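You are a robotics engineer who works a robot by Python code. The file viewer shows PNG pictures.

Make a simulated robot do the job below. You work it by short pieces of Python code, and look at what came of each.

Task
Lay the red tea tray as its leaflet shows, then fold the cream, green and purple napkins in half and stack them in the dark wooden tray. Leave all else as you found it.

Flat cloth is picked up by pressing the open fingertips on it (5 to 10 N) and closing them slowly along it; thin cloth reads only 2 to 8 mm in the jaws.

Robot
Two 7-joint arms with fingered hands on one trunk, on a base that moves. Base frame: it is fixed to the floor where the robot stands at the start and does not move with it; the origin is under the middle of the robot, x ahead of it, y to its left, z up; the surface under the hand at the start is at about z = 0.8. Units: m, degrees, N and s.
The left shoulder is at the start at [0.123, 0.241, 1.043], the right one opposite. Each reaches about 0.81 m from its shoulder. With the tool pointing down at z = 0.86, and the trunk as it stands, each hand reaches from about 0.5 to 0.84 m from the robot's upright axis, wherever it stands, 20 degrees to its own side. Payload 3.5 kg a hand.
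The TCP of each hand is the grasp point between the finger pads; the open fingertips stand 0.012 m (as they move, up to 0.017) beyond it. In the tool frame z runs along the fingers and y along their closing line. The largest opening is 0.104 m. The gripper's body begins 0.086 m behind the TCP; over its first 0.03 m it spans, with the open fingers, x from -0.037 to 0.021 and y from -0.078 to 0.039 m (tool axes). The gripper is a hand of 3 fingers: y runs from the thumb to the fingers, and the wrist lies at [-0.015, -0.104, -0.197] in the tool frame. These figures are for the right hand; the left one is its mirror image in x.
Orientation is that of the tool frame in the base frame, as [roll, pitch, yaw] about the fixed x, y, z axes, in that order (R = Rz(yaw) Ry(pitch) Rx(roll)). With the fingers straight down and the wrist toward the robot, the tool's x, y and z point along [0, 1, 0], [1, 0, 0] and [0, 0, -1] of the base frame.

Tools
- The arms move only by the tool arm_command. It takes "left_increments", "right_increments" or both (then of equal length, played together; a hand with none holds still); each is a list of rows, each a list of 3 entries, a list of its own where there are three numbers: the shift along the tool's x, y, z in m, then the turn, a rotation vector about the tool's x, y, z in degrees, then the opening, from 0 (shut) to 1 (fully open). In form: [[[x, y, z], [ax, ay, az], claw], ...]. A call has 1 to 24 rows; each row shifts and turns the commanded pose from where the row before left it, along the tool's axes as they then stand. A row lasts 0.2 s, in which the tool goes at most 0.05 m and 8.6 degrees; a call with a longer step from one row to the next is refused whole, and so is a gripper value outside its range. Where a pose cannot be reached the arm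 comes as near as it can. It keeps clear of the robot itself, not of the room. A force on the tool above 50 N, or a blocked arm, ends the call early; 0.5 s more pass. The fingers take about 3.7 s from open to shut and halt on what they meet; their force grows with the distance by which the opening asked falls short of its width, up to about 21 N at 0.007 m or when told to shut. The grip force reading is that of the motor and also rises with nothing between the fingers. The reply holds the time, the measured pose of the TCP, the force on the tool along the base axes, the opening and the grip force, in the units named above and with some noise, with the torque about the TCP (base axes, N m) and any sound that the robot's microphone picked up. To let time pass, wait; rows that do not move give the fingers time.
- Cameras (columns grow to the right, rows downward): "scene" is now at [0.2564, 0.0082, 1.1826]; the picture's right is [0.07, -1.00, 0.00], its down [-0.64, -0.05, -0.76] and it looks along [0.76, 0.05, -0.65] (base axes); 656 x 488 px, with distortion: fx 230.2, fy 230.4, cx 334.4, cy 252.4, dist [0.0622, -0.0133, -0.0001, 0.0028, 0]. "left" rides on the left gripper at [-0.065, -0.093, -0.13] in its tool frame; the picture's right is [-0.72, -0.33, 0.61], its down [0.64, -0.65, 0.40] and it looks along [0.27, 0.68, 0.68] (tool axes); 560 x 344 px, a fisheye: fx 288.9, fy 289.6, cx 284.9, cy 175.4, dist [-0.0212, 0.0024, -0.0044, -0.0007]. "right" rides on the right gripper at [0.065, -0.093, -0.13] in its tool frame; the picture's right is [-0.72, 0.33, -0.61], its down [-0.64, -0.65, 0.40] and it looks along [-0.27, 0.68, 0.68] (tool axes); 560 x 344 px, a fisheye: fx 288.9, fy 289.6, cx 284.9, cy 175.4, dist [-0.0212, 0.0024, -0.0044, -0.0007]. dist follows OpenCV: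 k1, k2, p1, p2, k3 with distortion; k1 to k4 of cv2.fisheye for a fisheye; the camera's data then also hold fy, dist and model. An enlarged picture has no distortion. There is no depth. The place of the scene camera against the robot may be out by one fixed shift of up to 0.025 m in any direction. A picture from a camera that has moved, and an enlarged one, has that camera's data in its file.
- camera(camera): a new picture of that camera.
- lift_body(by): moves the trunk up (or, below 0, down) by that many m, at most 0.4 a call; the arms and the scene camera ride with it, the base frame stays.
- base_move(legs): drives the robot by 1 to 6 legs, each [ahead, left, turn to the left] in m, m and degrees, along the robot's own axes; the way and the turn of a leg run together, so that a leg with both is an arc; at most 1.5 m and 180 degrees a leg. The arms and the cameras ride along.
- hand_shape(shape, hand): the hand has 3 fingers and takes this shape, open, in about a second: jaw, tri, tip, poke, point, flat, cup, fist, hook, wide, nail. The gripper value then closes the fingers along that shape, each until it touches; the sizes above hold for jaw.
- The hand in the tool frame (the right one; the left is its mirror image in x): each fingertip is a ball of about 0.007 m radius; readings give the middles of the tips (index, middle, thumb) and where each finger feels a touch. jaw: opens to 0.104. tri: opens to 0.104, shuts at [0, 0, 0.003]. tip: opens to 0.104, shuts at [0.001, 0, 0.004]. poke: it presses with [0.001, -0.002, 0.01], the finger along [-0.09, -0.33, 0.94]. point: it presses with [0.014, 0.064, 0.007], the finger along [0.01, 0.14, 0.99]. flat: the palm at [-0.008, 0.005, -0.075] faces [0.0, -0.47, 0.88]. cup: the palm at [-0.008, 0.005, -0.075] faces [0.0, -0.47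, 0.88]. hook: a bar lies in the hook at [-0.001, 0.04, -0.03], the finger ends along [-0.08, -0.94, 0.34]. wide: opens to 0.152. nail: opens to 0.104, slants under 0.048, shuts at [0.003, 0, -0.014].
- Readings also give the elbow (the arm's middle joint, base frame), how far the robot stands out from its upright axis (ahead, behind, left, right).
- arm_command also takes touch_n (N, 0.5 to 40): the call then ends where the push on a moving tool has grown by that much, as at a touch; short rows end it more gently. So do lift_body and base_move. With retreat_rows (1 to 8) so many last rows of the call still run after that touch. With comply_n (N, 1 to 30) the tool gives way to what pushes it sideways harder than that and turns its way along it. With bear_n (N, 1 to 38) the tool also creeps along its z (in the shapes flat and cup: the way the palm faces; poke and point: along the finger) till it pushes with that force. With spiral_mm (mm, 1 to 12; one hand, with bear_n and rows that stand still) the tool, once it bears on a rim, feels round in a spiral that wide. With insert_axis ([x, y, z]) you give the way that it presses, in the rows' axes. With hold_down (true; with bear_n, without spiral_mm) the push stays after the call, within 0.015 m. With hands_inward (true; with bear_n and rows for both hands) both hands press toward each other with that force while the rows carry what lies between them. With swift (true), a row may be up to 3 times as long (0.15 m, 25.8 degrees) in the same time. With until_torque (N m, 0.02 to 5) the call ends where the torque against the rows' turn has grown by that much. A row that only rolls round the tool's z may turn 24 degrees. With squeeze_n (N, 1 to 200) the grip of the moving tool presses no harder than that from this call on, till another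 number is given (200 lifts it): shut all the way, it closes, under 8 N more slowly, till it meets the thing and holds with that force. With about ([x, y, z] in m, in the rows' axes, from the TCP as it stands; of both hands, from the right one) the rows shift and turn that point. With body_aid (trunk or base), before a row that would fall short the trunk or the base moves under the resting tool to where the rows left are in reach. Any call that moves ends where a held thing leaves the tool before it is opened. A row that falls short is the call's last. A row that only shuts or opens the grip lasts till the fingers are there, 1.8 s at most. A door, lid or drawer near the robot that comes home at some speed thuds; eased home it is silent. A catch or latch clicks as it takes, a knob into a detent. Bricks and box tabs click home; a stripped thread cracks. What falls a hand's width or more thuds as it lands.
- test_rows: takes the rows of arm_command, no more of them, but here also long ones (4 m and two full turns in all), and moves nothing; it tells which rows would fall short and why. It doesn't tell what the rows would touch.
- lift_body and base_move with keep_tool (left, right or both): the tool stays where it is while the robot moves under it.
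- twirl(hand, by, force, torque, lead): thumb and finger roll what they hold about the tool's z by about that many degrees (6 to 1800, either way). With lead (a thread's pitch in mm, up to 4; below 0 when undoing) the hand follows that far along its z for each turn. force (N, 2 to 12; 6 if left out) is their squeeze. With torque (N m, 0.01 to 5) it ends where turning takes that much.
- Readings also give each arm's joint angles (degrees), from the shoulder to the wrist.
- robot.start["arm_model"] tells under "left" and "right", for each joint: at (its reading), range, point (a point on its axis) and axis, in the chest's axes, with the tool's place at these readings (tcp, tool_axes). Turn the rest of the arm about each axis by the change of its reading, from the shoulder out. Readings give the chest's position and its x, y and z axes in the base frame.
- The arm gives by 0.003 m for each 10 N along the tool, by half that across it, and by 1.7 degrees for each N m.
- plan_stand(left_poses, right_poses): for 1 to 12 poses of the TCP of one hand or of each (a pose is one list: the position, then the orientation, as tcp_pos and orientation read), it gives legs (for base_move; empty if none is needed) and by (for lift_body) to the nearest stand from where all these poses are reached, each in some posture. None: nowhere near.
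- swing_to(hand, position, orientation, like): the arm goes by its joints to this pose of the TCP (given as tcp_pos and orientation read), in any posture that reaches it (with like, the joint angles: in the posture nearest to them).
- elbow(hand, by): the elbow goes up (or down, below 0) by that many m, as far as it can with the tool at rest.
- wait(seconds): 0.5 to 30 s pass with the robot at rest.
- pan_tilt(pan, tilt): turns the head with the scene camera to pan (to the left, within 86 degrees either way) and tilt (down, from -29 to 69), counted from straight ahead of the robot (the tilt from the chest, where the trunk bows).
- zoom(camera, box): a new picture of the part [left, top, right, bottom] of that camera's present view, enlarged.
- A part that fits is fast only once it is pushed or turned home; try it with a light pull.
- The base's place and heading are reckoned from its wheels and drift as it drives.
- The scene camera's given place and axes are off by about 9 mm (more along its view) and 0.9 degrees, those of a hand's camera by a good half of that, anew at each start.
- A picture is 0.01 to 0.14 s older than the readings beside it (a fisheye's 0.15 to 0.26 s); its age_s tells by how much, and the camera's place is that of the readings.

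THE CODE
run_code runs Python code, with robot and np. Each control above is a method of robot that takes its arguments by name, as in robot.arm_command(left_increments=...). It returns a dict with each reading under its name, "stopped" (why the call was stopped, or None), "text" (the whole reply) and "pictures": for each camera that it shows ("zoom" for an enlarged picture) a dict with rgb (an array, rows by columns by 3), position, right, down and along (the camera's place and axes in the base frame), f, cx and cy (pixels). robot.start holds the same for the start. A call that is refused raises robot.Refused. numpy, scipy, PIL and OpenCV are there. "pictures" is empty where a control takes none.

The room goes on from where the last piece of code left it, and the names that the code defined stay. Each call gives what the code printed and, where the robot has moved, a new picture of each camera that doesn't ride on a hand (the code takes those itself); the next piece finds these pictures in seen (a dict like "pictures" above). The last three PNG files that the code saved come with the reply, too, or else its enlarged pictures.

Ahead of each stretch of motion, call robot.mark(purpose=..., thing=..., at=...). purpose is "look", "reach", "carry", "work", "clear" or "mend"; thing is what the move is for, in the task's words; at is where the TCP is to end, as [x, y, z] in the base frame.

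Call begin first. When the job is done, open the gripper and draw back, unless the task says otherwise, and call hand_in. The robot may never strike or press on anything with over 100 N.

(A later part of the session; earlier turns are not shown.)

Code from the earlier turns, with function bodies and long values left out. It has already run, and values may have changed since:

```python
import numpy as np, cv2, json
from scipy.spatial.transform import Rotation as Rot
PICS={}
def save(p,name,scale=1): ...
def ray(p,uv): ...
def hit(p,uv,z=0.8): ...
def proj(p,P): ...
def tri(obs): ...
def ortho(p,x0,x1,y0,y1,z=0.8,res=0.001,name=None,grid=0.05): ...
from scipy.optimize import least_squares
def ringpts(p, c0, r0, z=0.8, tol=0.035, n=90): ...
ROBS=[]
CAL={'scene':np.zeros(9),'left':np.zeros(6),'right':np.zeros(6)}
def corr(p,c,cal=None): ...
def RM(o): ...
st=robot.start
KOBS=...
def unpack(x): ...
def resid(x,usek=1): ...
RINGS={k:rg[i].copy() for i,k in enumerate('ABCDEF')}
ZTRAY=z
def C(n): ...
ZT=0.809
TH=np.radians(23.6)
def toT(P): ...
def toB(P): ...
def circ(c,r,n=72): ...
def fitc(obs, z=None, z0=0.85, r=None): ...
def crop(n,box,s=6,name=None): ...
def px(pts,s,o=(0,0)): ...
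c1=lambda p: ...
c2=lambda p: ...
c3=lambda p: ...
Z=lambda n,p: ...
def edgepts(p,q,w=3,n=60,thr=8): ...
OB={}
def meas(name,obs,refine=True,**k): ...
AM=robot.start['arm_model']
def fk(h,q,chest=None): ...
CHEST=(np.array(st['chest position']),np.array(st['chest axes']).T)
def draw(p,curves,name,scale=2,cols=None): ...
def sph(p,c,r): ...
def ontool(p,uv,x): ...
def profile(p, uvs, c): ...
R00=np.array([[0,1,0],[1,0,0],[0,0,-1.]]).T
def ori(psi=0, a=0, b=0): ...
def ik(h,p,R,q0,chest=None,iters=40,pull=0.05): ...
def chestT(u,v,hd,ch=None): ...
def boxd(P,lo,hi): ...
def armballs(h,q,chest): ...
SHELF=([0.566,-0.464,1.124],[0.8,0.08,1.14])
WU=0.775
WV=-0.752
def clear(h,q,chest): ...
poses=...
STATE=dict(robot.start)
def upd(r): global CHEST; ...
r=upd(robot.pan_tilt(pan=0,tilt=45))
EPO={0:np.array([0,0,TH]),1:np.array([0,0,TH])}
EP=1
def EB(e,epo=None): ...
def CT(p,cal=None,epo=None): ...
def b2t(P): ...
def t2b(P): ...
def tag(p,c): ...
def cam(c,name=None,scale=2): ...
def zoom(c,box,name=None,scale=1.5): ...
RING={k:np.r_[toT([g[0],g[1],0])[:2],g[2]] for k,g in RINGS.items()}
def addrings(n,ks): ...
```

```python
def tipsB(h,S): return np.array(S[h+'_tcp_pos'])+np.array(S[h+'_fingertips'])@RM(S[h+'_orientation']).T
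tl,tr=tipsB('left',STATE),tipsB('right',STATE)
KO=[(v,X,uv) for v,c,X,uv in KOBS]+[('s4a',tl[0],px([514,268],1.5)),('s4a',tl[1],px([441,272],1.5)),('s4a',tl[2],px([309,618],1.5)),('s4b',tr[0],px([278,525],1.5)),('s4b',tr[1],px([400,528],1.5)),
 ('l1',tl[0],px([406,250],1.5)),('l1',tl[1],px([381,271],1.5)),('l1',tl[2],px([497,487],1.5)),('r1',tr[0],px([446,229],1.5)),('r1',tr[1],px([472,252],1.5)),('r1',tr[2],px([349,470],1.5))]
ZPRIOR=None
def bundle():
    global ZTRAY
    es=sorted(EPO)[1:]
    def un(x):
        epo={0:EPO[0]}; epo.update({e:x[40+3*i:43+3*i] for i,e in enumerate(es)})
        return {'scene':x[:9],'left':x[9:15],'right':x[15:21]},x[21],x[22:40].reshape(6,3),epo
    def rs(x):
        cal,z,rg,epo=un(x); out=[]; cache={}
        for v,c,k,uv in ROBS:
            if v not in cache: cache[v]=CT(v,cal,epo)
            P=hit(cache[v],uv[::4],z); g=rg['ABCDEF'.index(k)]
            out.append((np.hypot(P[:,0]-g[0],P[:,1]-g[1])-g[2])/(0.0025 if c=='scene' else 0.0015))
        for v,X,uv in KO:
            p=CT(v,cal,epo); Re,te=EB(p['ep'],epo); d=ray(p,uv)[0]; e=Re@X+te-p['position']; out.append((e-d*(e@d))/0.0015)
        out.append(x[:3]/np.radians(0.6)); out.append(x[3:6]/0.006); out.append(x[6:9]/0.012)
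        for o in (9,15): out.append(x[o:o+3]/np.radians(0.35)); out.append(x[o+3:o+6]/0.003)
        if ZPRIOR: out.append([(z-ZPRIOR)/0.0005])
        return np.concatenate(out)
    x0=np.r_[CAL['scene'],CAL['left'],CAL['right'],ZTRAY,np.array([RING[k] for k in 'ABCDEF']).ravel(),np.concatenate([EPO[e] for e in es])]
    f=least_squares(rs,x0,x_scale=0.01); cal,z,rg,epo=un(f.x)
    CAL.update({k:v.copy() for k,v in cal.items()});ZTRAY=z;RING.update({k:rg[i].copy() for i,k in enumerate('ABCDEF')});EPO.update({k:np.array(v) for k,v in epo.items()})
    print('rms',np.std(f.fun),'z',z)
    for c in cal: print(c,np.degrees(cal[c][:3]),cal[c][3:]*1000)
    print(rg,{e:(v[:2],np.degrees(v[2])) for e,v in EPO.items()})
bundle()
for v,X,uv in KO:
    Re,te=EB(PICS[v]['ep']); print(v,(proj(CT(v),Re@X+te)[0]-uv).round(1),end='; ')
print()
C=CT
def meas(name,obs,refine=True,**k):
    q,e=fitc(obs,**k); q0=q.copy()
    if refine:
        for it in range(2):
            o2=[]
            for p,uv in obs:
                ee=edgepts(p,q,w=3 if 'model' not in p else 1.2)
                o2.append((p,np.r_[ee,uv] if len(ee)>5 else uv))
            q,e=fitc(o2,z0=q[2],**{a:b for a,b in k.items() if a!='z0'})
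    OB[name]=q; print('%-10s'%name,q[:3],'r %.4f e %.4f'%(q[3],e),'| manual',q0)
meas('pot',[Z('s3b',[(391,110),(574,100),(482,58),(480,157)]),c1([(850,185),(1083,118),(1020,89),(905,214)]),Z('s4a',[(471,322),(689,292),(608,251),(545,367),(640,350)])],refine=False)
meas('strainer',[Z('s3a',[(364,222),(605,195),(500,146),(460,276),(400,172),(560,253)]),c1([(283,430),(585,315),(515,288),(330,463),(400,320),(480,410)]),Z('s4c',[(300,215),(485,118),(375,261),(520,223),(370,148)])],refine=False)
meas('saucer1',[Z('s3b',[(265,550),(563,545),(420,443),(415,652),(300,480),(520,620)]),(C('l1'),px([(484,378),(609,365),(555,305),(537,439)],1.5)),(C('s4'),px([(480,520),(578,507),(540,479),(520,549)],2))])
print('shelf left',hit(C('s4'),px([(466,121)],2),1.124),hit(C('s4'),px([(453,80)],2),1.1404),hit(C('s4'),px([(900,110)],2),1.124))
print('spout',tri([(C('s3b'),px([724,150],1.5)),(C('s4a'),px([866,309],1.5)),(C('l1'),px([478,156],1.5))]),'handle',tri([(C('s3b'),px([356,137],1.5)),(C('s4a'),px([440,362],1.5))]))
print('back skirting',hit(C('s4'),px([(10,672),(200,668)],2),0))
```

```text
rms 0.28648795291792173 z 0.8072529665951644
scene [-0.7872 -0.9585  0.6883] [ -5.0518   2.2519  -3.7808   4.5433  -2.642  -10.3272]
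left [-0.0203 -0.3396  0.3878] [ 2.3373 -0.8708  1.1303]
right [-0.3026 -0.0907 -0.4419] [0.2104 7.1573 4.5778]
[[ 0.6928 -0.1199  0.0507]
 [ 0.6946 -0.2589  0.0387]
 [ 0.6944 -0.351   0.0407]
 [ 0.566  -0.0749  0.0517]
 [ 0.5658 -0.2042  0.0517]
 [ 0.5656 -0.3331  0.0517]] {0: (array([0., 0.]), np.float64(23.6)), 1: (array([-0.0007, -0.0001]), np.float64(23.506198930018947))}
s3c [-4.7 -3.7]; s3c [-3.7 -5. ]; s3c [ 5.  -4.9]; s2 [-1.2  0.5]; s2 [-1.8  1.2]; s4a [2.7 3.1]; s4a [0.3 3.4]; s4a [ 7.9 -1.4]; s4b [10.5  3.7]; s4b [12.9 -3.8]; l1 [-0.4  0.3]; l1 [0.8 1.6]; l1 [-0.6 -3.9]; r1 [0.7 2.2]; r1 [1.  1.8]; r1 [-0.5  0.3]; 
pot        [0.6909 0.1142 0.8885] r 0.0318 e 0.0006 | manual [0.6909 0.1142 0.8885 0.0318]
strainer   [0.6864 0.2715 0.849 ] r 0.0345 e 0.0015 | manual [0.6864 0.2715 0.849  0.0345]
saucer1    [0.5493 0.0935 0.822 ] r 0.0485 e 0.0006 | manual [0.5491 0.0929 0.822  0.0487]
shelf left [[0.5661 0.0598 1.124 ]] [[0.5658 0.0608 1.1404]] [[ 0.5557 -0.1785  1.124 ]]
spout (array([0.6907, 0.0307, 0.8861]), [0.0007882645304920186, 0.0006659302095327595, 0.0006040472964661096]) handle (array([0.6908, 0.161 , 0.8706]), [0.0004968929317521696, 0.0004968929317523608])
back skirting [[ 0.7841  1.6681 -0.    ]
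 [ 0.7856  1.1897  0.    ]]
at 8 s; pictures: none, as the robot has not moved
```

```python
from scipy.spatial.transform import Slerp
from scipy.spatial import cKDTree
ZT=ZTRAY-0.004
SHELF=([0.560,-0.47,1.120],[0.8,0.065,1.142]); WU=0.783; WV=-0.755
def chestNow():
    Re,te=EB(EP); return (Re@CHEST[0]+te,Re@CHEST[1])
def pose(h):
    Re,te=EB(EP); return Re@np.array(STATE[h+'_tcp_pos'])+te, Re@RM(STATE[h+'_orientation'])
PROF={'pot':[(0.03,0),(0.044,0.014),(0.051,0.034),(0.05,0.056),(0.032,0.086)],'strainer':[(0.023,0),(0.026,0.043),(0.0345,0.044),(0.0345,0.046)],
'lid':[(0.034,0.006),(0.034,0.011),(0.009,0.012),(0.011,0.034),(0,0.034)],'ylid':[(0.037,0.006),(0.037,0.011),(0.009,0.012),(0.011,0.032),(0,0.032)],
'glass':[(0.017,0),(0.021,0.015),(0.018,0.042),(0.0255,0.082)],'saucer':[(0.025,0),(0.0485,0.018),(0.025,0.004),(0,0.004)],'ybowl':[(0.027,0),(0.035,0.012),(0.035,0.05)],'bbowl':[(0.025,0),(0.034,0.01),(0.0385,0.031)]}
def rev(prof,c):
    pr=np.array(prof); pts=[]
    for a,b in zip(pr[:-1],pr[1:]):
        for t in np.linspace(0,1,max(2,int(np.linalg.norm(b-a)/0.004)+1)):
            r,hh=a+(b-a)*t; pts.append(circ([c[0],c[1],c[2]+hh],r,max(4,int(r*1600))))
    return np.vstack(pts)
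def poly(P,step=0.003):
    P=np.array(P,float); return np.vstack([np.linspace(a,b,int(np.linalg.norm(b-a)/step)+2) for a,b in zip(P[:-1],P[1:])])
def cloud(kind,c):
    P=rev(PROF[kind],c)
    if kind=='pot':
        tb=np.vstack([poly([(0,0.045,0.068),(0,0.08,0.068),(0,0.082,0.028),(0,0.048,0.025)]),poly([(0,-0.048,0.038),(0,-0.068,0.05),(0,-0.084,0.083)])])
        P=np.vstack([P]+[tb+c+np.array(d)*0.006 for d in [(1,0,0),(-1,0,0),(0,0,1),(0,1,0),(0,-1,0)]])
    return P
WORLD={'pot':('pot',[0.691,0.114,ZT]),'strainer':('strainer',[0.687,0.272,ZT]),'lid':('lid',[0.565,0.276,ZT]),'glass1':('glass',[0.573,0.194,ZT]),'saucer1':('saucer',[0.549,0.0935,ZT]),
'saucer2':('saucer',[0.69,-0.497,ZT]),'saucer3':('saucer',[0.558,-0.602,ZT]),'ybowl':('ybowl',[0.57,-0.485,ZT]),'glass3':('glass',[0.662,-0.633,ZT]),'glass2':('glass',[0.374,-0.695,ZT]),'ylid':('ylid',[0.458,-0.685,ZT]),'bbowl':('bbowl',[0.292,-0.679,ZT])}
def rect(u0,u1,v0,v1,z): return poly([(u0,v0,z),(u1,v0,z),(u1,v1,z),(u0,v1,z),(u0,v0,z)])
FIX={'redrim':np.vstack([rect(0.50,0.76,-0.408,-0.002,ZT+0.016),rect(0.504,0.756,-0.404,-0.006,ZT+0.012)]),'woodrim':np.vstack([rect(0.21,0.50,-0.642,-0.465,ZT+0.024),rect(0.215,0.495,-0.637,-0.47,ZT+0.024)])}
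def handballs(h,p,R,g):
    sx=1 if h=='right' else -1; c=max(0.104-g,0); w=max(g-0.104,0); ty=g/2+0.007; tz=0.003-w*0.3; B=[]
    for x0,x1,ex in ((0.006,0.012,0),(-0.011,-0.016,0.004)):
        J=[(x0,ty,tz),((3*x0+x1)/4,ty+ex+c*0.08-w*0.1,tz-0.014),((x0+x1)/2,0.047+ex-c*0.15+w*0.3,-0.037-w*0.2),(x1,0.032,-0.08)]
        P=poly(J,0.008); B+=[(x,r) for x,r in zip(P,np.linspace(0.007,0.012,len(P)))]
    P=poly([(0,-ty,tz),(0,-ty+0.006-c*0.15,tz-0.021),(0,-0.041+c*0.12-w*0.25,-0.052),(0,-0.024,-0.088)],0.008); B+=[(x,r) for x,r in zip(P,np.linspace(0.0075,0.016,len(P)))]
    P=np.array([b[0] for b in B])*[sx,1,1]; return P@R.T+p,np.array([b[1] for b in B])
def clear(h,q,chest):
    P,r=armballs(h,q,chest)
    sh=np.minimum(boxd(P,*SHELF),boxd(P,[0.575,-0.42,1.14],[0.8,0.03,1.45]))
    return (sh-r).min(),(WU-P[:,0]-r).min(),(P[:,1]-WV-r).min(),(P[:,2]-r-ZT).min()
def interp(h,wps,v=0.035,w=7.0,ease=True,start=None,blend=2):
    # wps: list of (pos,R,open[,v]); returns per-row poses along a corner-rounded path
    p0,R0_=start[:2] if start else pose(h); g0=start[2] if start else OPEN[h]
    N=40; P=[p0];Q=[R0_];G=[g0];S=[0]
    for wp in wps:
        p1,R1,g1=np.array(wp[0],float),(Q[-1] if wp[1] is None else wp[1]),(G[-1] if wp[2] is None else wp[2]); vv=wp[3] if len(wp)>3 else v
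        pa,Ra,ga,sa=P[-1],Q[-1],G[-1],S[-1]; rv=Rot.from_matrix(Ra.T@R1).as_rotvec()
        T_=max(np.linalg.norm(p1-pa)/vv,np.degrees(np.linalg.norm(rv))/w,0.2)
        for t in np.linspace(0,1,N+1)[1:]:
            P.append(pa+(p1-pa)*t);Q.append(Ra@Rot.from_rotvec(rv*t).as_matrix());G.append(ga+(g1-ga)*t);S.append(sa+T_*t)
    S=np.array(S);P=np.array(P);sl=Slerp(S,Rot.from_matrix(np.array(Q))); T_=S[-1]
    n=int(np.ceil(T_)); base=np.linspace(0,T_,n+1)
    k=blend if ease and n>1 else 1
    ext=np.r_[np.zeros(k-1),base,np.full(k-1,T_)]; out=[]
    for i in range(1,len(ext)-k+1):
        ss=ext[i:i+k]; out.append((np.mean([[np.interp(s,S,P[:,j]) for j in range(3)] for s in ss],0),sl(ss).mean().as_matrix(),float(np.interp(ss.max(),S,G))))
    return out
OPEN={'left':1.0,'right':1.0}; GMAX={'left':0.104,'right':0.104}
def torows(h,ps,start=None):
    p,R=start[:2] if start else pose(h); rows=[]
    for p1,R1,g in ps:
        rows.append([(R.T@(p1-p)).tolist(),np.degrees(Rot.from_matrix(R.T@R1).as_rotvec()).tolist(),float(np.clip(g,0,1))]); p,R=p1,R1
    return rows
def sim(h,ps,skip=(),held=None,q0=None,gmax=None,chest=None,verbose=True):
    ch=chest or chestNow(); q=np.array(STATE[h+'_joint angles'] if q0 is None else q0); gm=gmax or GMAX[h]
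    trees={n:cKDTree(cloud(k,np.array(c))) for n,(k,c) in WORLD.items() if n not in skip}; trees.update({n:cKDTree(P) for n,P in FIX.items()})
    best={}; Q=[]; me=0
    def rec(n,d,i):
        if n not in best or d<best[n][0]: best[n]=(round(float(d),4),i)
    for i,(p,R,g) in enumerate(ps):
        q,ep,er=ik(h,p,R,q,ch,iters=12,pull=0.02); Q.append(q); me=max(me,ep+er*0.003)
        for n,d in zip(('shelf','backwall','rightwall','armtable'),clear(h,q,ch)): rec(n,d,i)
        A,ra=armballs(h,q,ch); Hh,rh=handballs(h,p,R,g*gm); P=np.r_[A,Hh]; r=np.r_[ra,rh]
        rec('backwall',(WU-Hh[:,0]-rh).min(),i);rec('rightwall',(Hh[:,1]-WV-rh).min(),i);rec('table',(Hh[:,2]-rh-ZT).min(),i);rec('shelf',(boxd(Hh,*SHELF)-rh).min(),i)
        for n,t in trees.items():
            rec(n,(t.query(P)[0]-r).min(),i)
            if held is not None: rec('held-'+n,t.query(held@R.T+p,distance_upper_bound=0.05)[0].min(),i)
    if verbose: print(h,len(ps),'rows; ikerr %.4f'%me,'q_end',np.round(q).astype(int),'qmin',np.min(Q,0).round().astype(int),'qmax',np.max(Q,0).round().astype(int),'\n  ',{k:v for k,v in sorted(best.items(),key=lambda a:a[1]) if v[0]<0.04})
    return q
def show(h):
    p,R=pose(h); print(h,'T',p,'z',R[:,2].round(3),'y',R[:,1].round(3),'F',STATE[h+'_contact_force'],'gap',STATE[h+'_finger_gap'],'gf',STATE[h+'_gripper_force'],'q',STATE[h+'_joint angles'],'elb',b2t(STATE[h+'_elbow']).round(3),'clr',np.round(clear(h,STATE[h+'_joint angles'],chestNow()),3),'stop',STATE['stopped'])
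KNOWN=('clock','left_tcp','right_tcp','left_or','right_or','left_contact','right_contact','left_torque','right_torque','left_finger_gap','right_finger_gap','left_gripper_force','right_gripper_force','left_shape','right_shape','left_fingertips','right_fingertips','left_joint','right_joint','left_elbow','right_elbow','trunk travel','robot x','stands out','chest ','head pan')
def extra(r):
    x=[l for l in r['text'].split('\n') if not l.startswith(KNOWN)]
    if x: print('  >',' | '.join(x))
def run(h,ps,**k):
    rows=torows(h,ps); n=len(rows); parts=int(np.ceil(n/24)); 
    for part in np.array_split(np.arange(n),parts):
        r=upd(robot.arm_command(**{h+'_increments':[rows[i] for i in part]},**k)); extra(r)
        if r['stopped']: break
    OPEN[h]=rows[-1][2]; show(h); return r
def test(h,ps):
    rows=torows(h,ps)[:24]; print(robot.test_rows(**{h+'_increments':rows})['text'])
def mark(purpose,thing,pT): robot.mark(purpose=purpose,thing=thing,at=[round(float(x),4) for x in t2b(pT)])
h='left'
for o in [(45,0,-30),(40,0,-35),(50,0,-30),(-45,0,30),(-40,0,35)]:
    Rg=ori(*o); pg=np.array([0.691,0.114,ZT+0.042]); print(o)
    ps=interp(h,[(pg-Rg[:,2]*0.085,Rg,0.85),(pg,Rg,0.85)]); q=sim(h,ps,gmax=0.152)
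    pp=np.array([*RING['A'][:2],ZTRAY+0.042])
    ps2=interp(h,[(pg+[0,0,0.028],Rg,0.67),(pp+[0,0,0.024],Rg,0.67),(pp,Rg,0.67),(pp-Rg[:,2]*0.08,Rg,0.8)],start=(pg,Rg,0.67)); sim(h,ps2,q0=q,gmax=0.152,skip=('pot',))
```

```text
(45, 0, -30)
left 12 rows; ikerr 0.0000 q_end [ 94  35 -78  91  37 -76 113] qmin [ 94  35 -78  91  37 -96  73] qmax [111  44 -72 117  66 -76 113] 
   {'pot': (0.0003, 11), 'shelf': (0.0152, 6), 'backwall': (0.0323, 11), 'table': (0.0334, 11), 'glass1': (0.0345, 11)}
left 12 rows; ikerr 0.0000 q_end [103   2 -76  74  36 -93 120] qmin [ 95  -5 -79  60  33 -93 112] qmax [103  34 -76  91  38 -78 120] 
   {'shelf': (0.0096, 11), 'backwall': (0.0376, 7), 'redrim': (0.0395, 5)}
(40, 0, -35)
left 11 rows; ikerr 0.0000 q_end [ 90  38 -74  93  35 -69 111] qmin [ 90  38 -74  93  35 -96  73] qmax [111  48 -71 117  66 -69 111] 
   {'pot': (-0.0004, 10), 'glass1': (0.0211, 10), 'shelf': (0.0274, 5), 'backwall': (0.0287, 10), 'table': (0.0324, 10)}
left 12 rows; ikerr 0.0000 q_end [ 98   8 -73  83  32 -89 119] qmin [ 91   0 -76  69  28 -89 110] qmax [ 98  38 -73  94  37 -70 119] 
   {'shelf': (0.0257, 11), 'glass1': (0.0347, 0), 'backwall': (0.0347, 7), 'redrim': (0.0384, 5)}
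(50, 0, -30)
left 12 rows; ikerr 0.0000 q_end [ 95  33 -79  90  36 -80 118] qmin [ 95  33 -79  90  36 -97  73] qmax [112  43 -72 117  66 -80 118] 
   {'pot': (-0.0026, 11), 'shelf': (0.0152, 6), 'table': (0.0334, 11), 'backwall': (0.0367, 11), 'glass1': (0.0386, 11)}
left 12 rows; ikerr 0.0000 q_end [103  -1 -77  72  36 -96 124] qmin [ 96  -8 -80  56  33 -96 117] qmax [103  32 -77  90  37 -82 124] 
   {'shelf': (0.0114, 11)}
(-45, 0, 30)
left 12 rows; ikerr 0.0000 q_end [102  34 -86  85  53 -57   6] qmin [102  34 -86  85  53 -96   6] qmax [112  41 -73 116  66 -57  67] 
   {'shelf': (0.0049, 8), 'pot': (0.0067, 11), 'backwall': (0.0292, 11), 'glass1': (0.0358, 9), 'table': (0.0359, 11)}
left 12 rows; ikerr 0.0000 q_end [110  -9 -83  55  51 -70  14] qmin [103  -9 -85  53  48 -70   5] qmax [110  34 -83  85  54 -58  14] 
   {'shelf': (-0.0143, 11), 'backwall': (0.0346, 7)}
(-40, 0, 35)
left 11 rows; ikerr 0.0000 q_end [104  32 -90  87  44 -61  16] qmin [104  31 -90  87  44 -96  16] qmax [113  40 -73 116  66 -61  67] 
   {'pot': (0.0057, 9), 'shelf': (0.0078, 7), 'backwall': (0.026, 10), 'table': (0.0353, 10)}
left 12 rows; ikerr 0.0000 q_end [110 -15 -85  51  45 -73  18] qmin [105 -15 -90  51  43 -73  15] qmax [110  32 -85  87  46 -62  20] 
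   {'shelf': (0.0023, 11), 'backwall': (0.032, 7)}
at 8 s; pictures: none, as the robot has not moved
```

```python
h='left'; Rg=ori(32,0,-36); pg=np.array([0.691,0.114,ZT+0.041])
ps=interp(h,[(pg-Rg[:,2]*0.085,Rg,0.86),(pg,Rg,0.86)]); q=sim(h,ps,gmax=0.152)
mark('reach','teapot',pg)
r=upd(robot.hand_shape(shape='wide',hand='left')); GMAX['left']=0.152; OPEN['left']=1.0; extra(r); print(STATE['left_fingertips'],STATE['left_finger_gap'])
ps=interp(h,[(pg-Rg[:,2]*0.085,Rg,0.86)]); sim(h,ps); test(h,ps)
r=run(h,ps); print(STATE['left_fingertips'])
cam('left','l2',2)
```

```text
left 11 rows; ikerr 0.0000 q_end [ 88  41 -72  92  40 -61 101] qmin [ 88  41 -72  92  40 -95  72] qmax [111  50 -69 117  66 -61 101] 
   {'pot': (0.0033, 10), 'glass1': (0.0151, 10), 'backwall': (0.0226, 10), 'table': (0.0316, 10), 'saucer1': (0.0345, 10), 'shelf': (0.0357, 5)}
[[-0.0061, 0.0809, -0.0128], [0.0112, 0.0805, -0.0103], [-0.0001, -0.0833, -0.0137]] 0.1496
left 8 rows; ikerr 0.0000 q_end [ 94  50 -68 100  50 -66  96] qmin [ 94  43 -72 100  50 -95  72] qmax [111  50 -68 117  66 -66  96] 
   {'shelf': (0.0357, 4), 'pot': (0.0367, 6)}
every row is in reach
left fingertips at the last pose, as now bent (base frame): [[0.591, 0.477, 0.927], [0.58, 0.483, 0.915], [0.494, 0.345, 0.924]]
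  > left joints allow a turn about the tool's z of: [50.0, -110.0]
left T [0.6643 0.1565 0.9124] z [ 0.314 -0.5   -0.807] y [ 0.847  0.531 -0.   ] F [0.2, -0.4, -1.1] gap 0.132 gf 0.1 q [91.5, 49.6, -65.7, 100.7, 48.6, -66.8, 95.6] elb [0.305 0.392 0.998] clr [0.058 0.103 0.858 0.14 ] stop None
[[-0.0057, 0.0708, -0.0061], [0.011, 0.0716, -0.0049], [-0.0003, -0.0707, -0.0053]]
at 11 s; pictures: scene, l2.png
```

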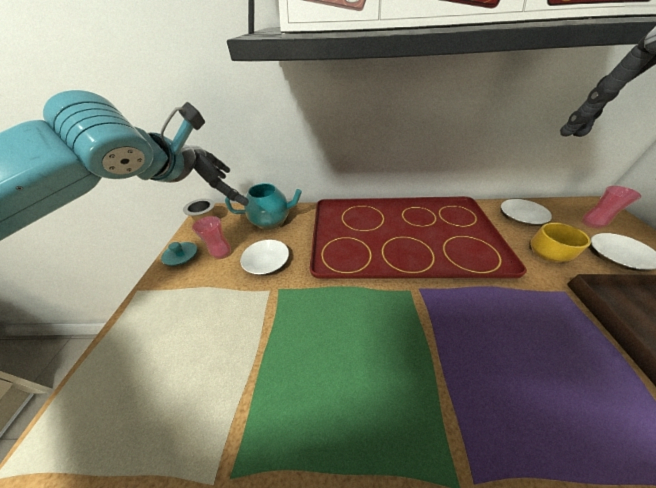

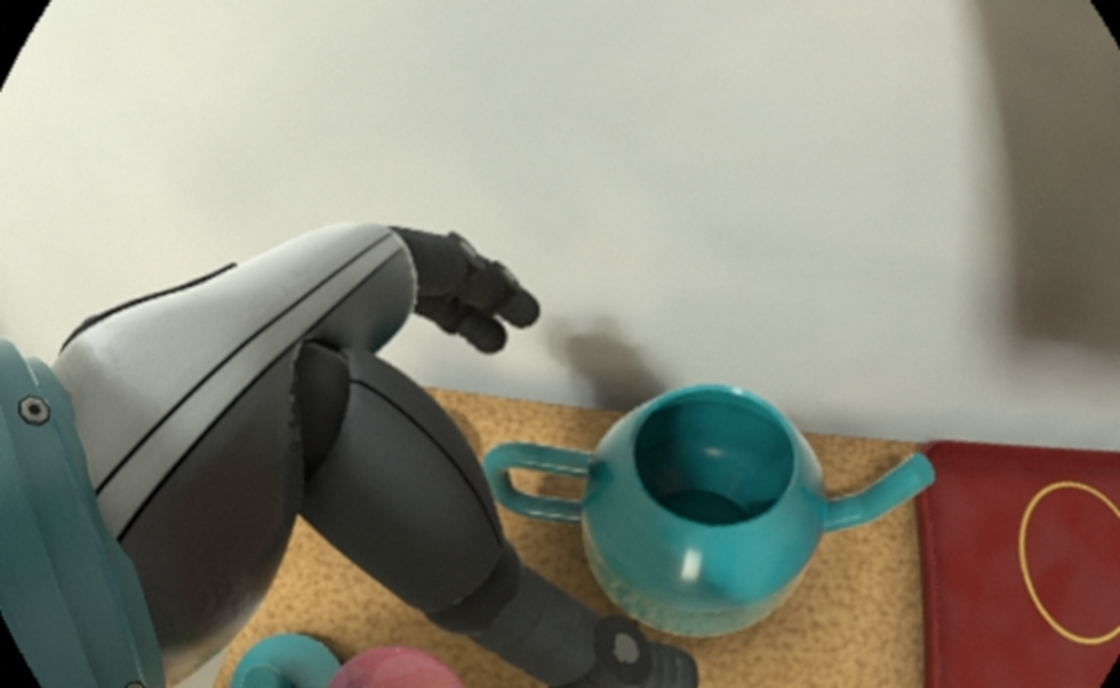

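```python
addrings('l2','A'); bundle()
meas('pot_in',[Z('s3b',[(397,110),(569,103),(482,63),(480,152)]),Z('s4a',[(479,322),(682,292),(608,258),(545,361)]),(C('l2'),px([(636,455),(795,465),(712,390),(718,524)],2))])
print('spout',tri([(C('s3b'),px([724,150],1.5)),(C('s4a'),px([866,309],1.5)),(C('l1'),px([478,156],1.5)),(C('l2'),px([925,466],2))]),'handle',tri([(C('s3b'),px([356,137],1.5)),(C('s4a'),px([440,362],1.5)),(C('l2'),px([591,464],2))]))
c=OB['pot_in']; ZT=ZTRAY-0.004
zoom('left',[220,170,480,330],'lz')
draw(C('lz'),[circ([c[0],c[1],ZT+hh],r) for r,hh in PROF['pot']],'t1',1.5)
zoom('scene',[150,85,320,250],'t2')
```

```text
l2 A 64 [ 4.1901 -1.1961  0.368 ] 0.0001
rms 0.3078758128560959 z 0.8038806921942235
scene [-0.7281 -0.9516  0.7404] [-4.6156  2.3275 -2.7733  3.7309 -1.3117 -9.6742]
left [ 0.1299 -0.4347  0.4436] [ 0.9999 -0.2893  3.0995]
right [-0.3005  0.0907 -0.3298] [0.5508 7.2873 5.0718]
[[ 0.6984 -0.1196  0.0513]
 [ 0.7    -0.26    0.0392]
 [ 0.6997 -0.353   0.0412]
 [ 0.57   -0.0739  0.0523]
 [ 0.5698 -0.2045  0.0523]
 [ 0.5694 -0.3347  0.0523]] {0: (array([0., 0.]), np.float64(23.6)), 1: (array([-0.0004, -0.0008]), np.float64(23.43476220112152))}
pot_in     [0.6956 0.1168 0.8859] r 0.0293 e 0.0005 | manual [0.6955 0.1162 0.8863 0.0291]
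spout (array([0.6999, 0.0328, 0.8815]), [0.0007495382125706825, 0.0008073468106248317, 0.0012112770776174374, 0.001054050915552582]) handle (array([0.6943, 0.163 , 0.8694]), [0.00045326213487149555, 0.0006154574751247285, 0.0004587914685998605])
at 11 s; pictures: lz.png, t1.png, t2.png
```

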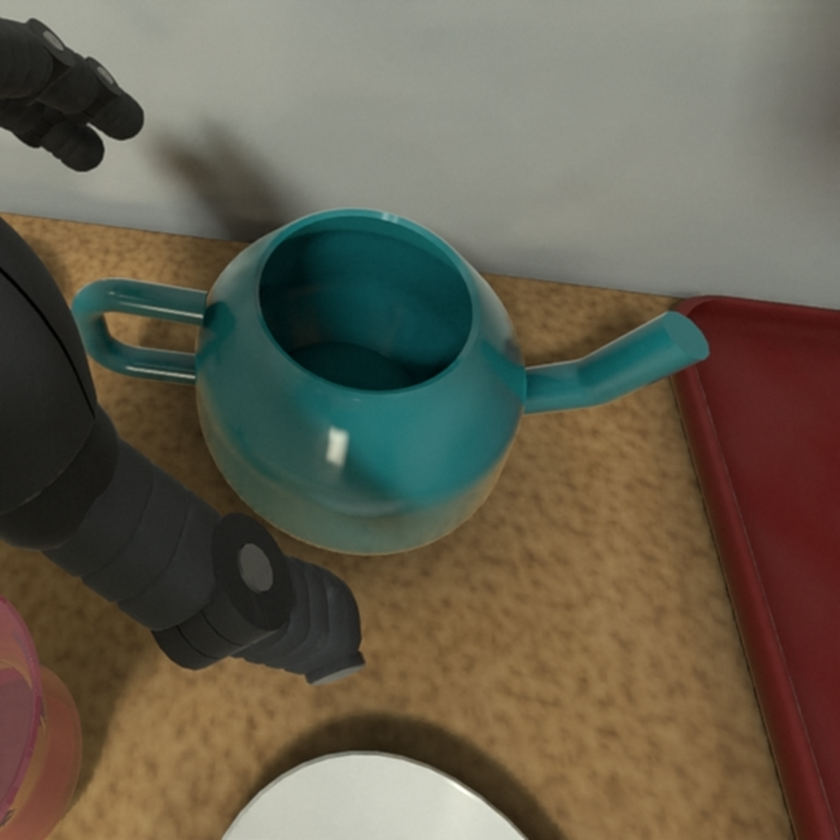

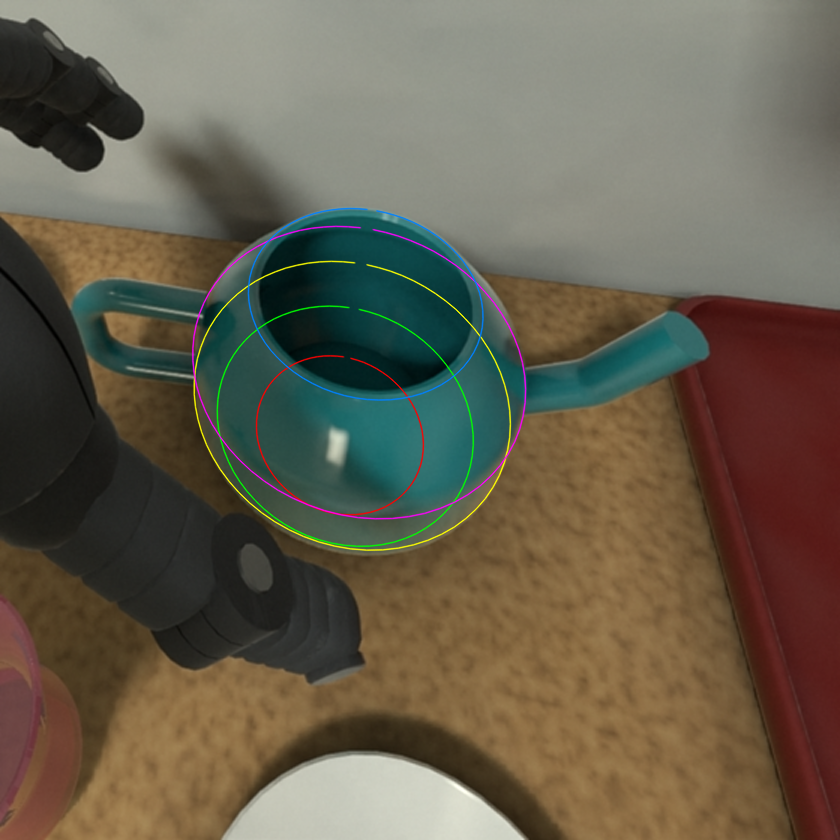

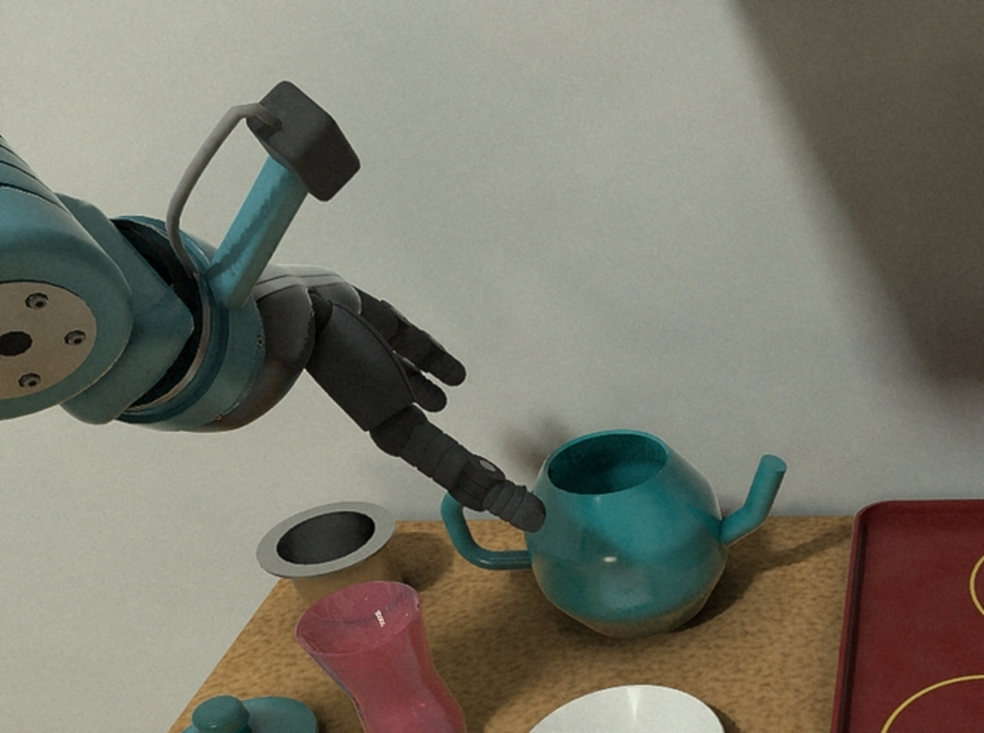

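```python
ZT=0.800
WORLD['pot']=('pot',[0.6956,0.1168,ZT]); WU=0.788; SHELF=([0.565,-0.475,1.118],[0.8,0.065,1.14])
for n,(du,dv) in {'strainer':(0.005,0.003),'lid':(0.004,0.003),'glass1':(0.004,0.002),'saucer1':(0.004,0.002)}.items():
    k,c=WORLD[n]; WORLD[n]=(k,[c[0]+du,c[1]+dv,ZT])
h='left'; pg=np.array([0.6956,0.1168,ZT+0.041])
ps=interp(h,[(pg,Rg,0.84)],v=0.02); sim(h,ps)
mark('reach','teapot',pg)
r=run(h,ps,touch_n=5)
cam('left','l3',2)
def grip(h,val,n=1,**k):
    r=upd(robot.arm_command(**{h+'_increments':[[[0,0,0],[0,0,0],val]]*n},**k)); extra(r); OPEN[h]=val; show(h); print('  tips',STATE[h+'_fingertips']); return r
if not r['stopped']:
    r=grip(h,0,n=2,squeeze_n=16)
    cam('left','l4',2); zoom('scene',[170,120,320,250],'t2')
```

```text
left 6 rows; ikerr 0.0000 q_end [ 86  40 -69  91  39 -61  99] qmin [ 86  40 -69  91  39 -66  96] qmax [ 91  49 -66 100  48 -61  99] 
   {'pot': (0.0031, 5), 'glass1': (0.015, 5), 'backwall': (0.024, 5), 'table': (0.0309, 5), 'saucer1': (0.0355, 5)}
  > left joints allow a turn about the tool's z of: [50.0, -90.0]
left T [0.6954 0.1166 0.8413] z [ 0.314 -0.5   -0.807] y [ 0.847  0.532 -0.   ] F [0.1, 0.2, -1.1] gap 0.1276 gf 0.1 q [86.3, 40.3, -70.0, 91.0, 39.2, -60.1, 99.4] elb [0.329 0.355 0.967] clr [0.101 0.076 0.818 0.088] stop None
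  > left_mean force: [-0.06, 1.16, -0.37] | left_touch: [[-0.0069, 0.0455, -0.0153], [0.0109, 0.0484, 0.0054], [-0.0005, -0.0461, -0.0209]] | right_mean force: [-0.18, 0.07, -0.02] | left joints allow a turn about the tool's z of: [50.0, -90.0]
left T [0.6957 0.1181 0.8429] z [ 0.313 -0.499 -0.808] y [0.848 0.53  0.001] F [0.2, 1.8, 0.3] gap 0.1016 gf 16.4 q [86.5, 40.4, -69.9, 91.0, 39.5, -60.1, 99.0] elb [0.329 0.355 0.968] clr [0.099 0.076 0.819 0.09 ] stop None
  tips [[-0.0058, 0.0606, 0.001], [0.0106, 0.0531, 0.0033], [0.0017, -0.0604, 0.0011]]
at 17 s; pictures: scene, l3.png, l4.png, t2.png
```

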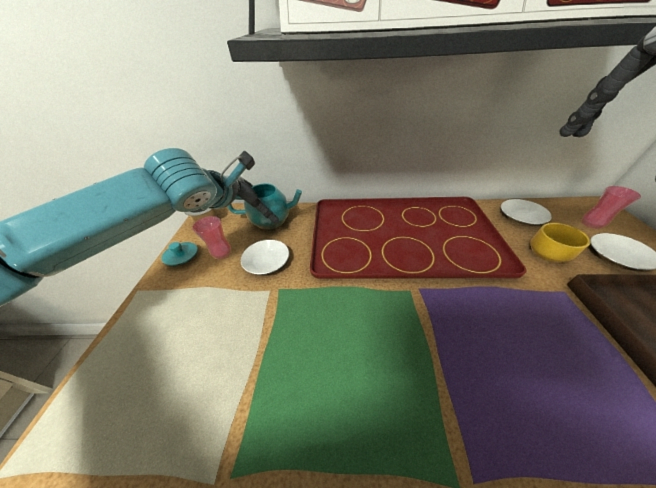

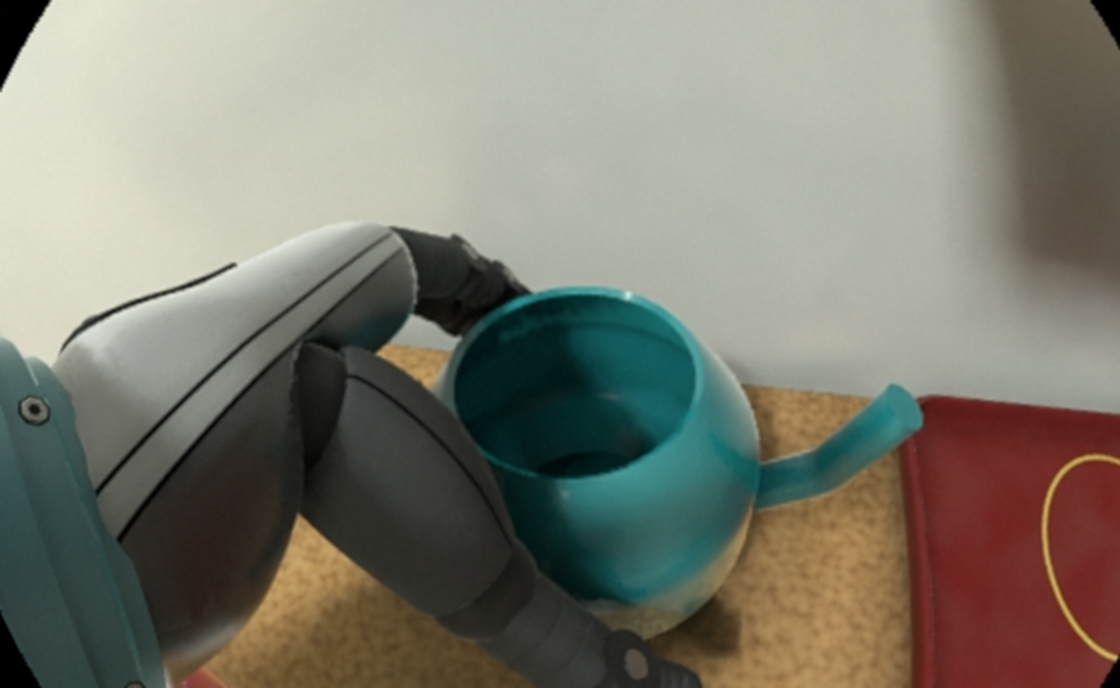

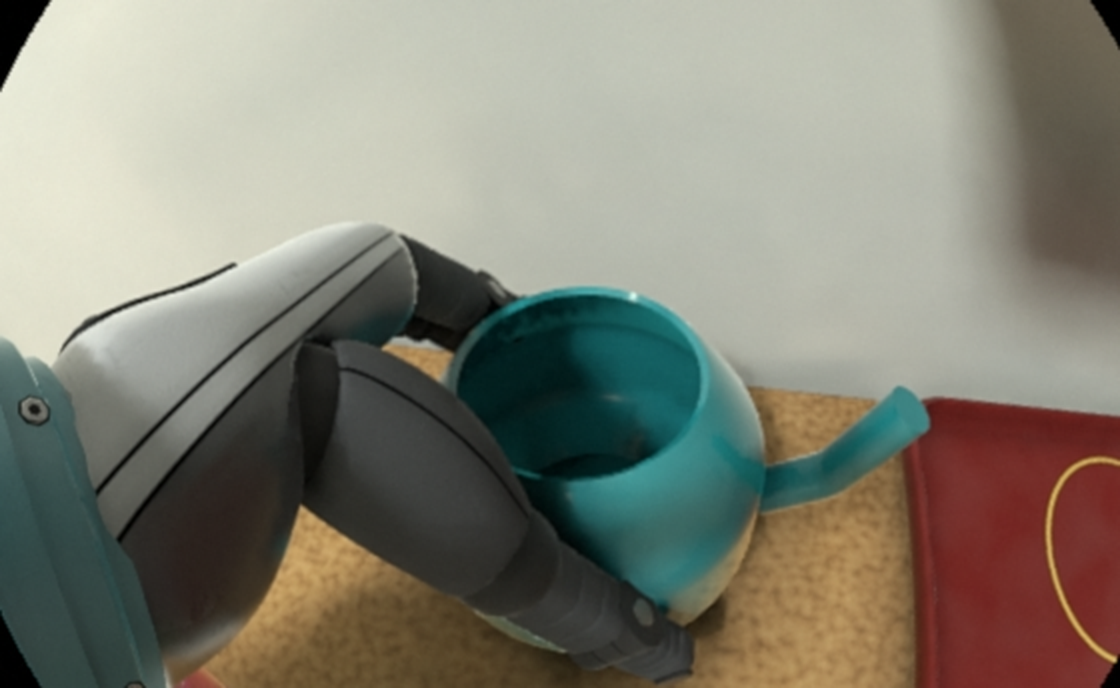

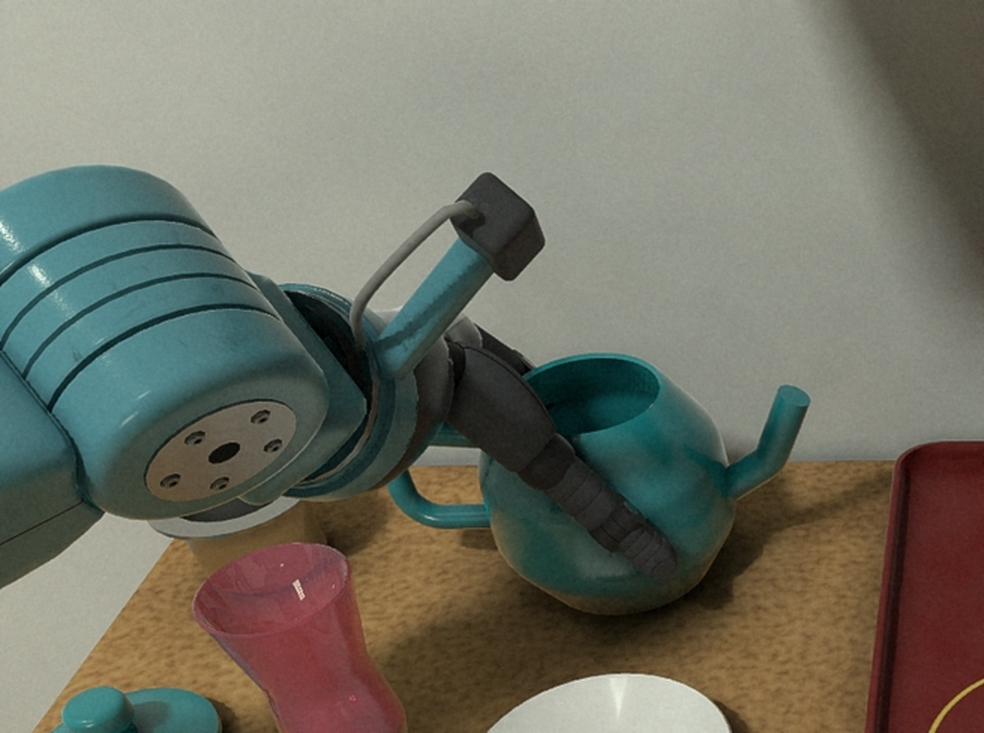

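```python
p0,R0h=pose('left'); PGRAB=p0.copy()
pp=np.array([*RING['A'][:2],p0[2]+0.004])
mark('carry','teapot',pp)
ps=interp('left',[(p0+[0,0,0.03],None,0)],v=0.01)
r=run('left',ps); print(STATE['left_fingertips'],STATE['left_torque'])
cam('left','l5',2); zoom('scene',[170,110,320,250],'t2')
```

```text
> left_touch: [[-0.0067, 0.0455, -0.0151], [0.0103, 0.0472, 0.0044], [-0.001, -0.0476, -0.0198]] | left joints allow a turn about the tool's z of: [50.0, -90.0]
left T [0.6957 0.1165 0.8708] z [ 0.307 -0.501 -0.809] y [ 0.85   0.527 -0.004] F [0.5, 0.6, -4.2] gap 0.1012 gf 16.4 q [89.1, 40.2, -68.3, 91.4, 42.7, -63.3, 96.9] elb [0.333 0.354 0.979] clr [0.071 0.075 0.818 0.118] stop None
[[-0.0057, 0.0588, 0.0036], [0.0115, 0.0525, 0.0039], [0.0007, -0.0604, 0.0013]] [-0.06, -0.11, -0.08]
at 18 s; pictures: scene, l5.png, t2.png
```

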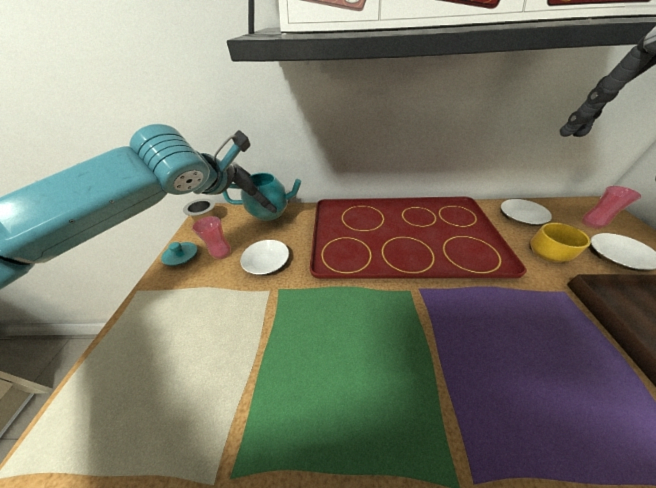

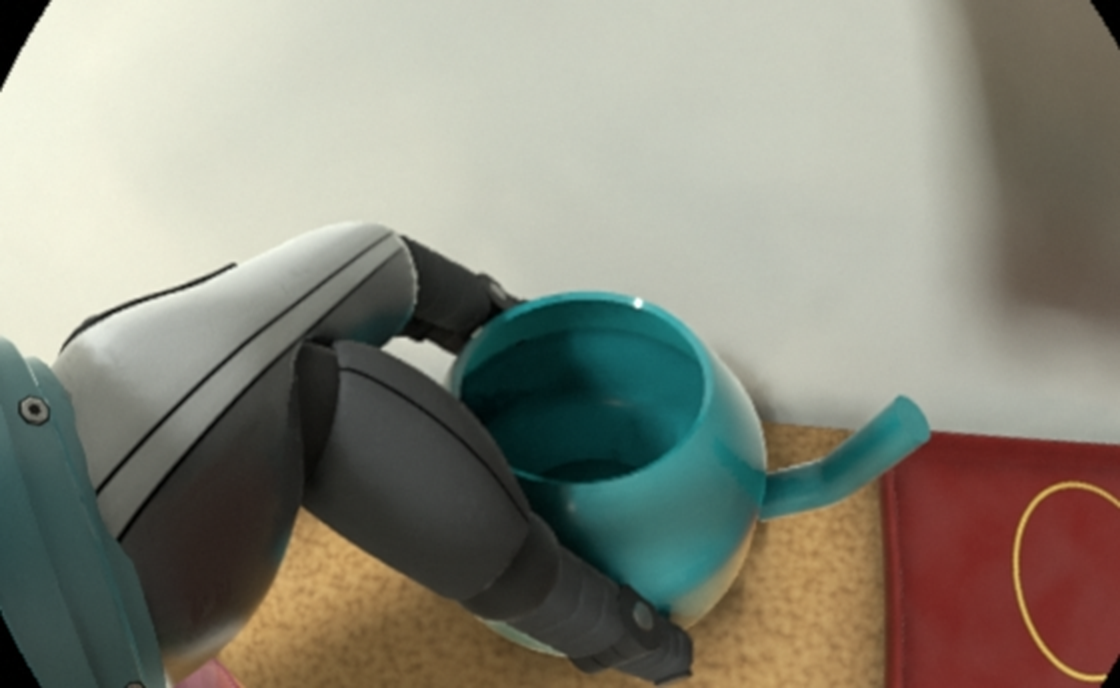

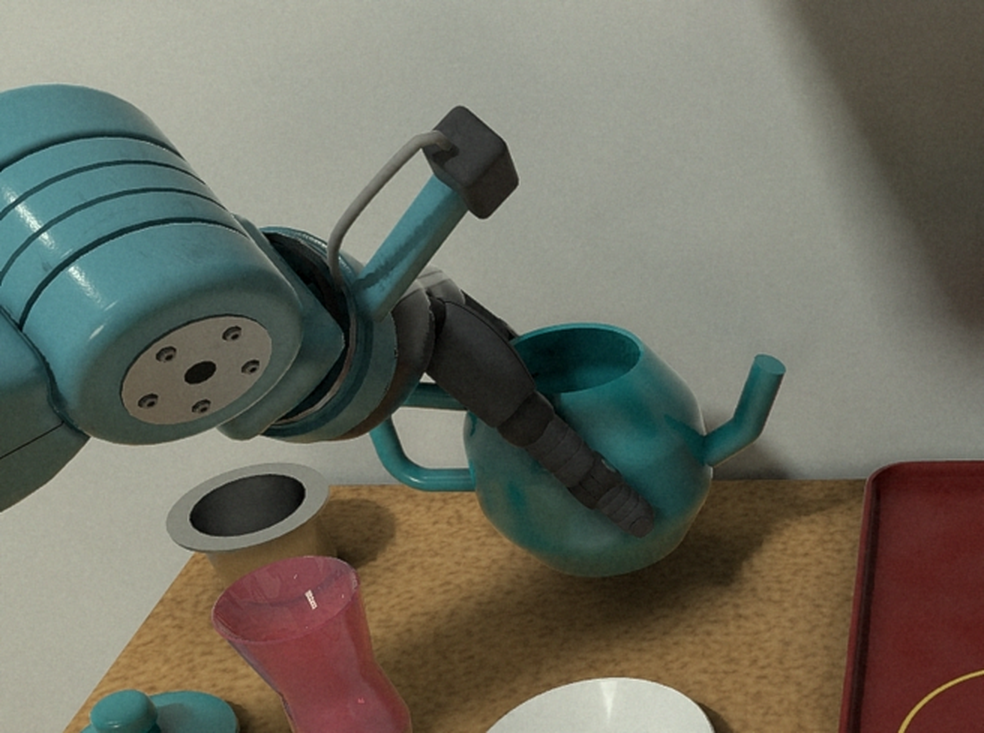

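```python
p0,R0h=pose('left')
Rp=Rot.from_euler('z',-2.5,degrees=True).as_matrix()@Rg
pp=np.array([*RING['A'][:2],PGRAB[2]+0.004])+[0.0,0.001,0]
ps=interp('left',[(p0+[0,-0.03,0.007],Rg,0),(np.r_[pp[:2]+[0,0.04],p0[2]+0.007],Rp,0),(pp+[0,0,0.014],Rp,0,0.015)],v=0.025,blend=3)
sim('left',ps,skip=('pot',))
r=run('left',ps); print(STATE['left_fingertips'],STATE['left_torque'])
cam('left','l6',2); zoom('scene',[290,140,430,250],'s5')
```

```text
left 13 rows; ikerr 0.0000 q_end [ 92   4 -73  69  30 -70 108] qmin [ 89   4 -73  69  30 -71  98] qmax [ 93  39 -68  91  42 -64 108] 
   {}
  > left_touch: [[-0.0068, 0.0444, -0.0157], [0.0108, 0.0462, 0.0051], [-0.0016, -0.0462, -0.0206]] | left joints allow a turn about the tool's z of: [110.0, -50.0]
left T [ 0.6988 -0.1186  0.8602] z [ 0.297 -0.504 -0.811] y [0.868 0.497 0.008] F [-0.3, 0.5, -5.0] gap 0.1012 gf 15.8 q [93.3, 3.8, -75.0, 69.2, 30.6, -69.5, 109.3] elb [0.391 0.172 0.98 ] clr [0.058 0.071 0.585 0.108] stop None
[[-0.0057, 0.0588, 0.0036], [0.0115, 0.0525, 0.0039], [0.0007, -0.0604, 0.0013]] [-0.06, -0.27, -0.06]
at 21 s; pictures: scene, l6.png, s5.png
```

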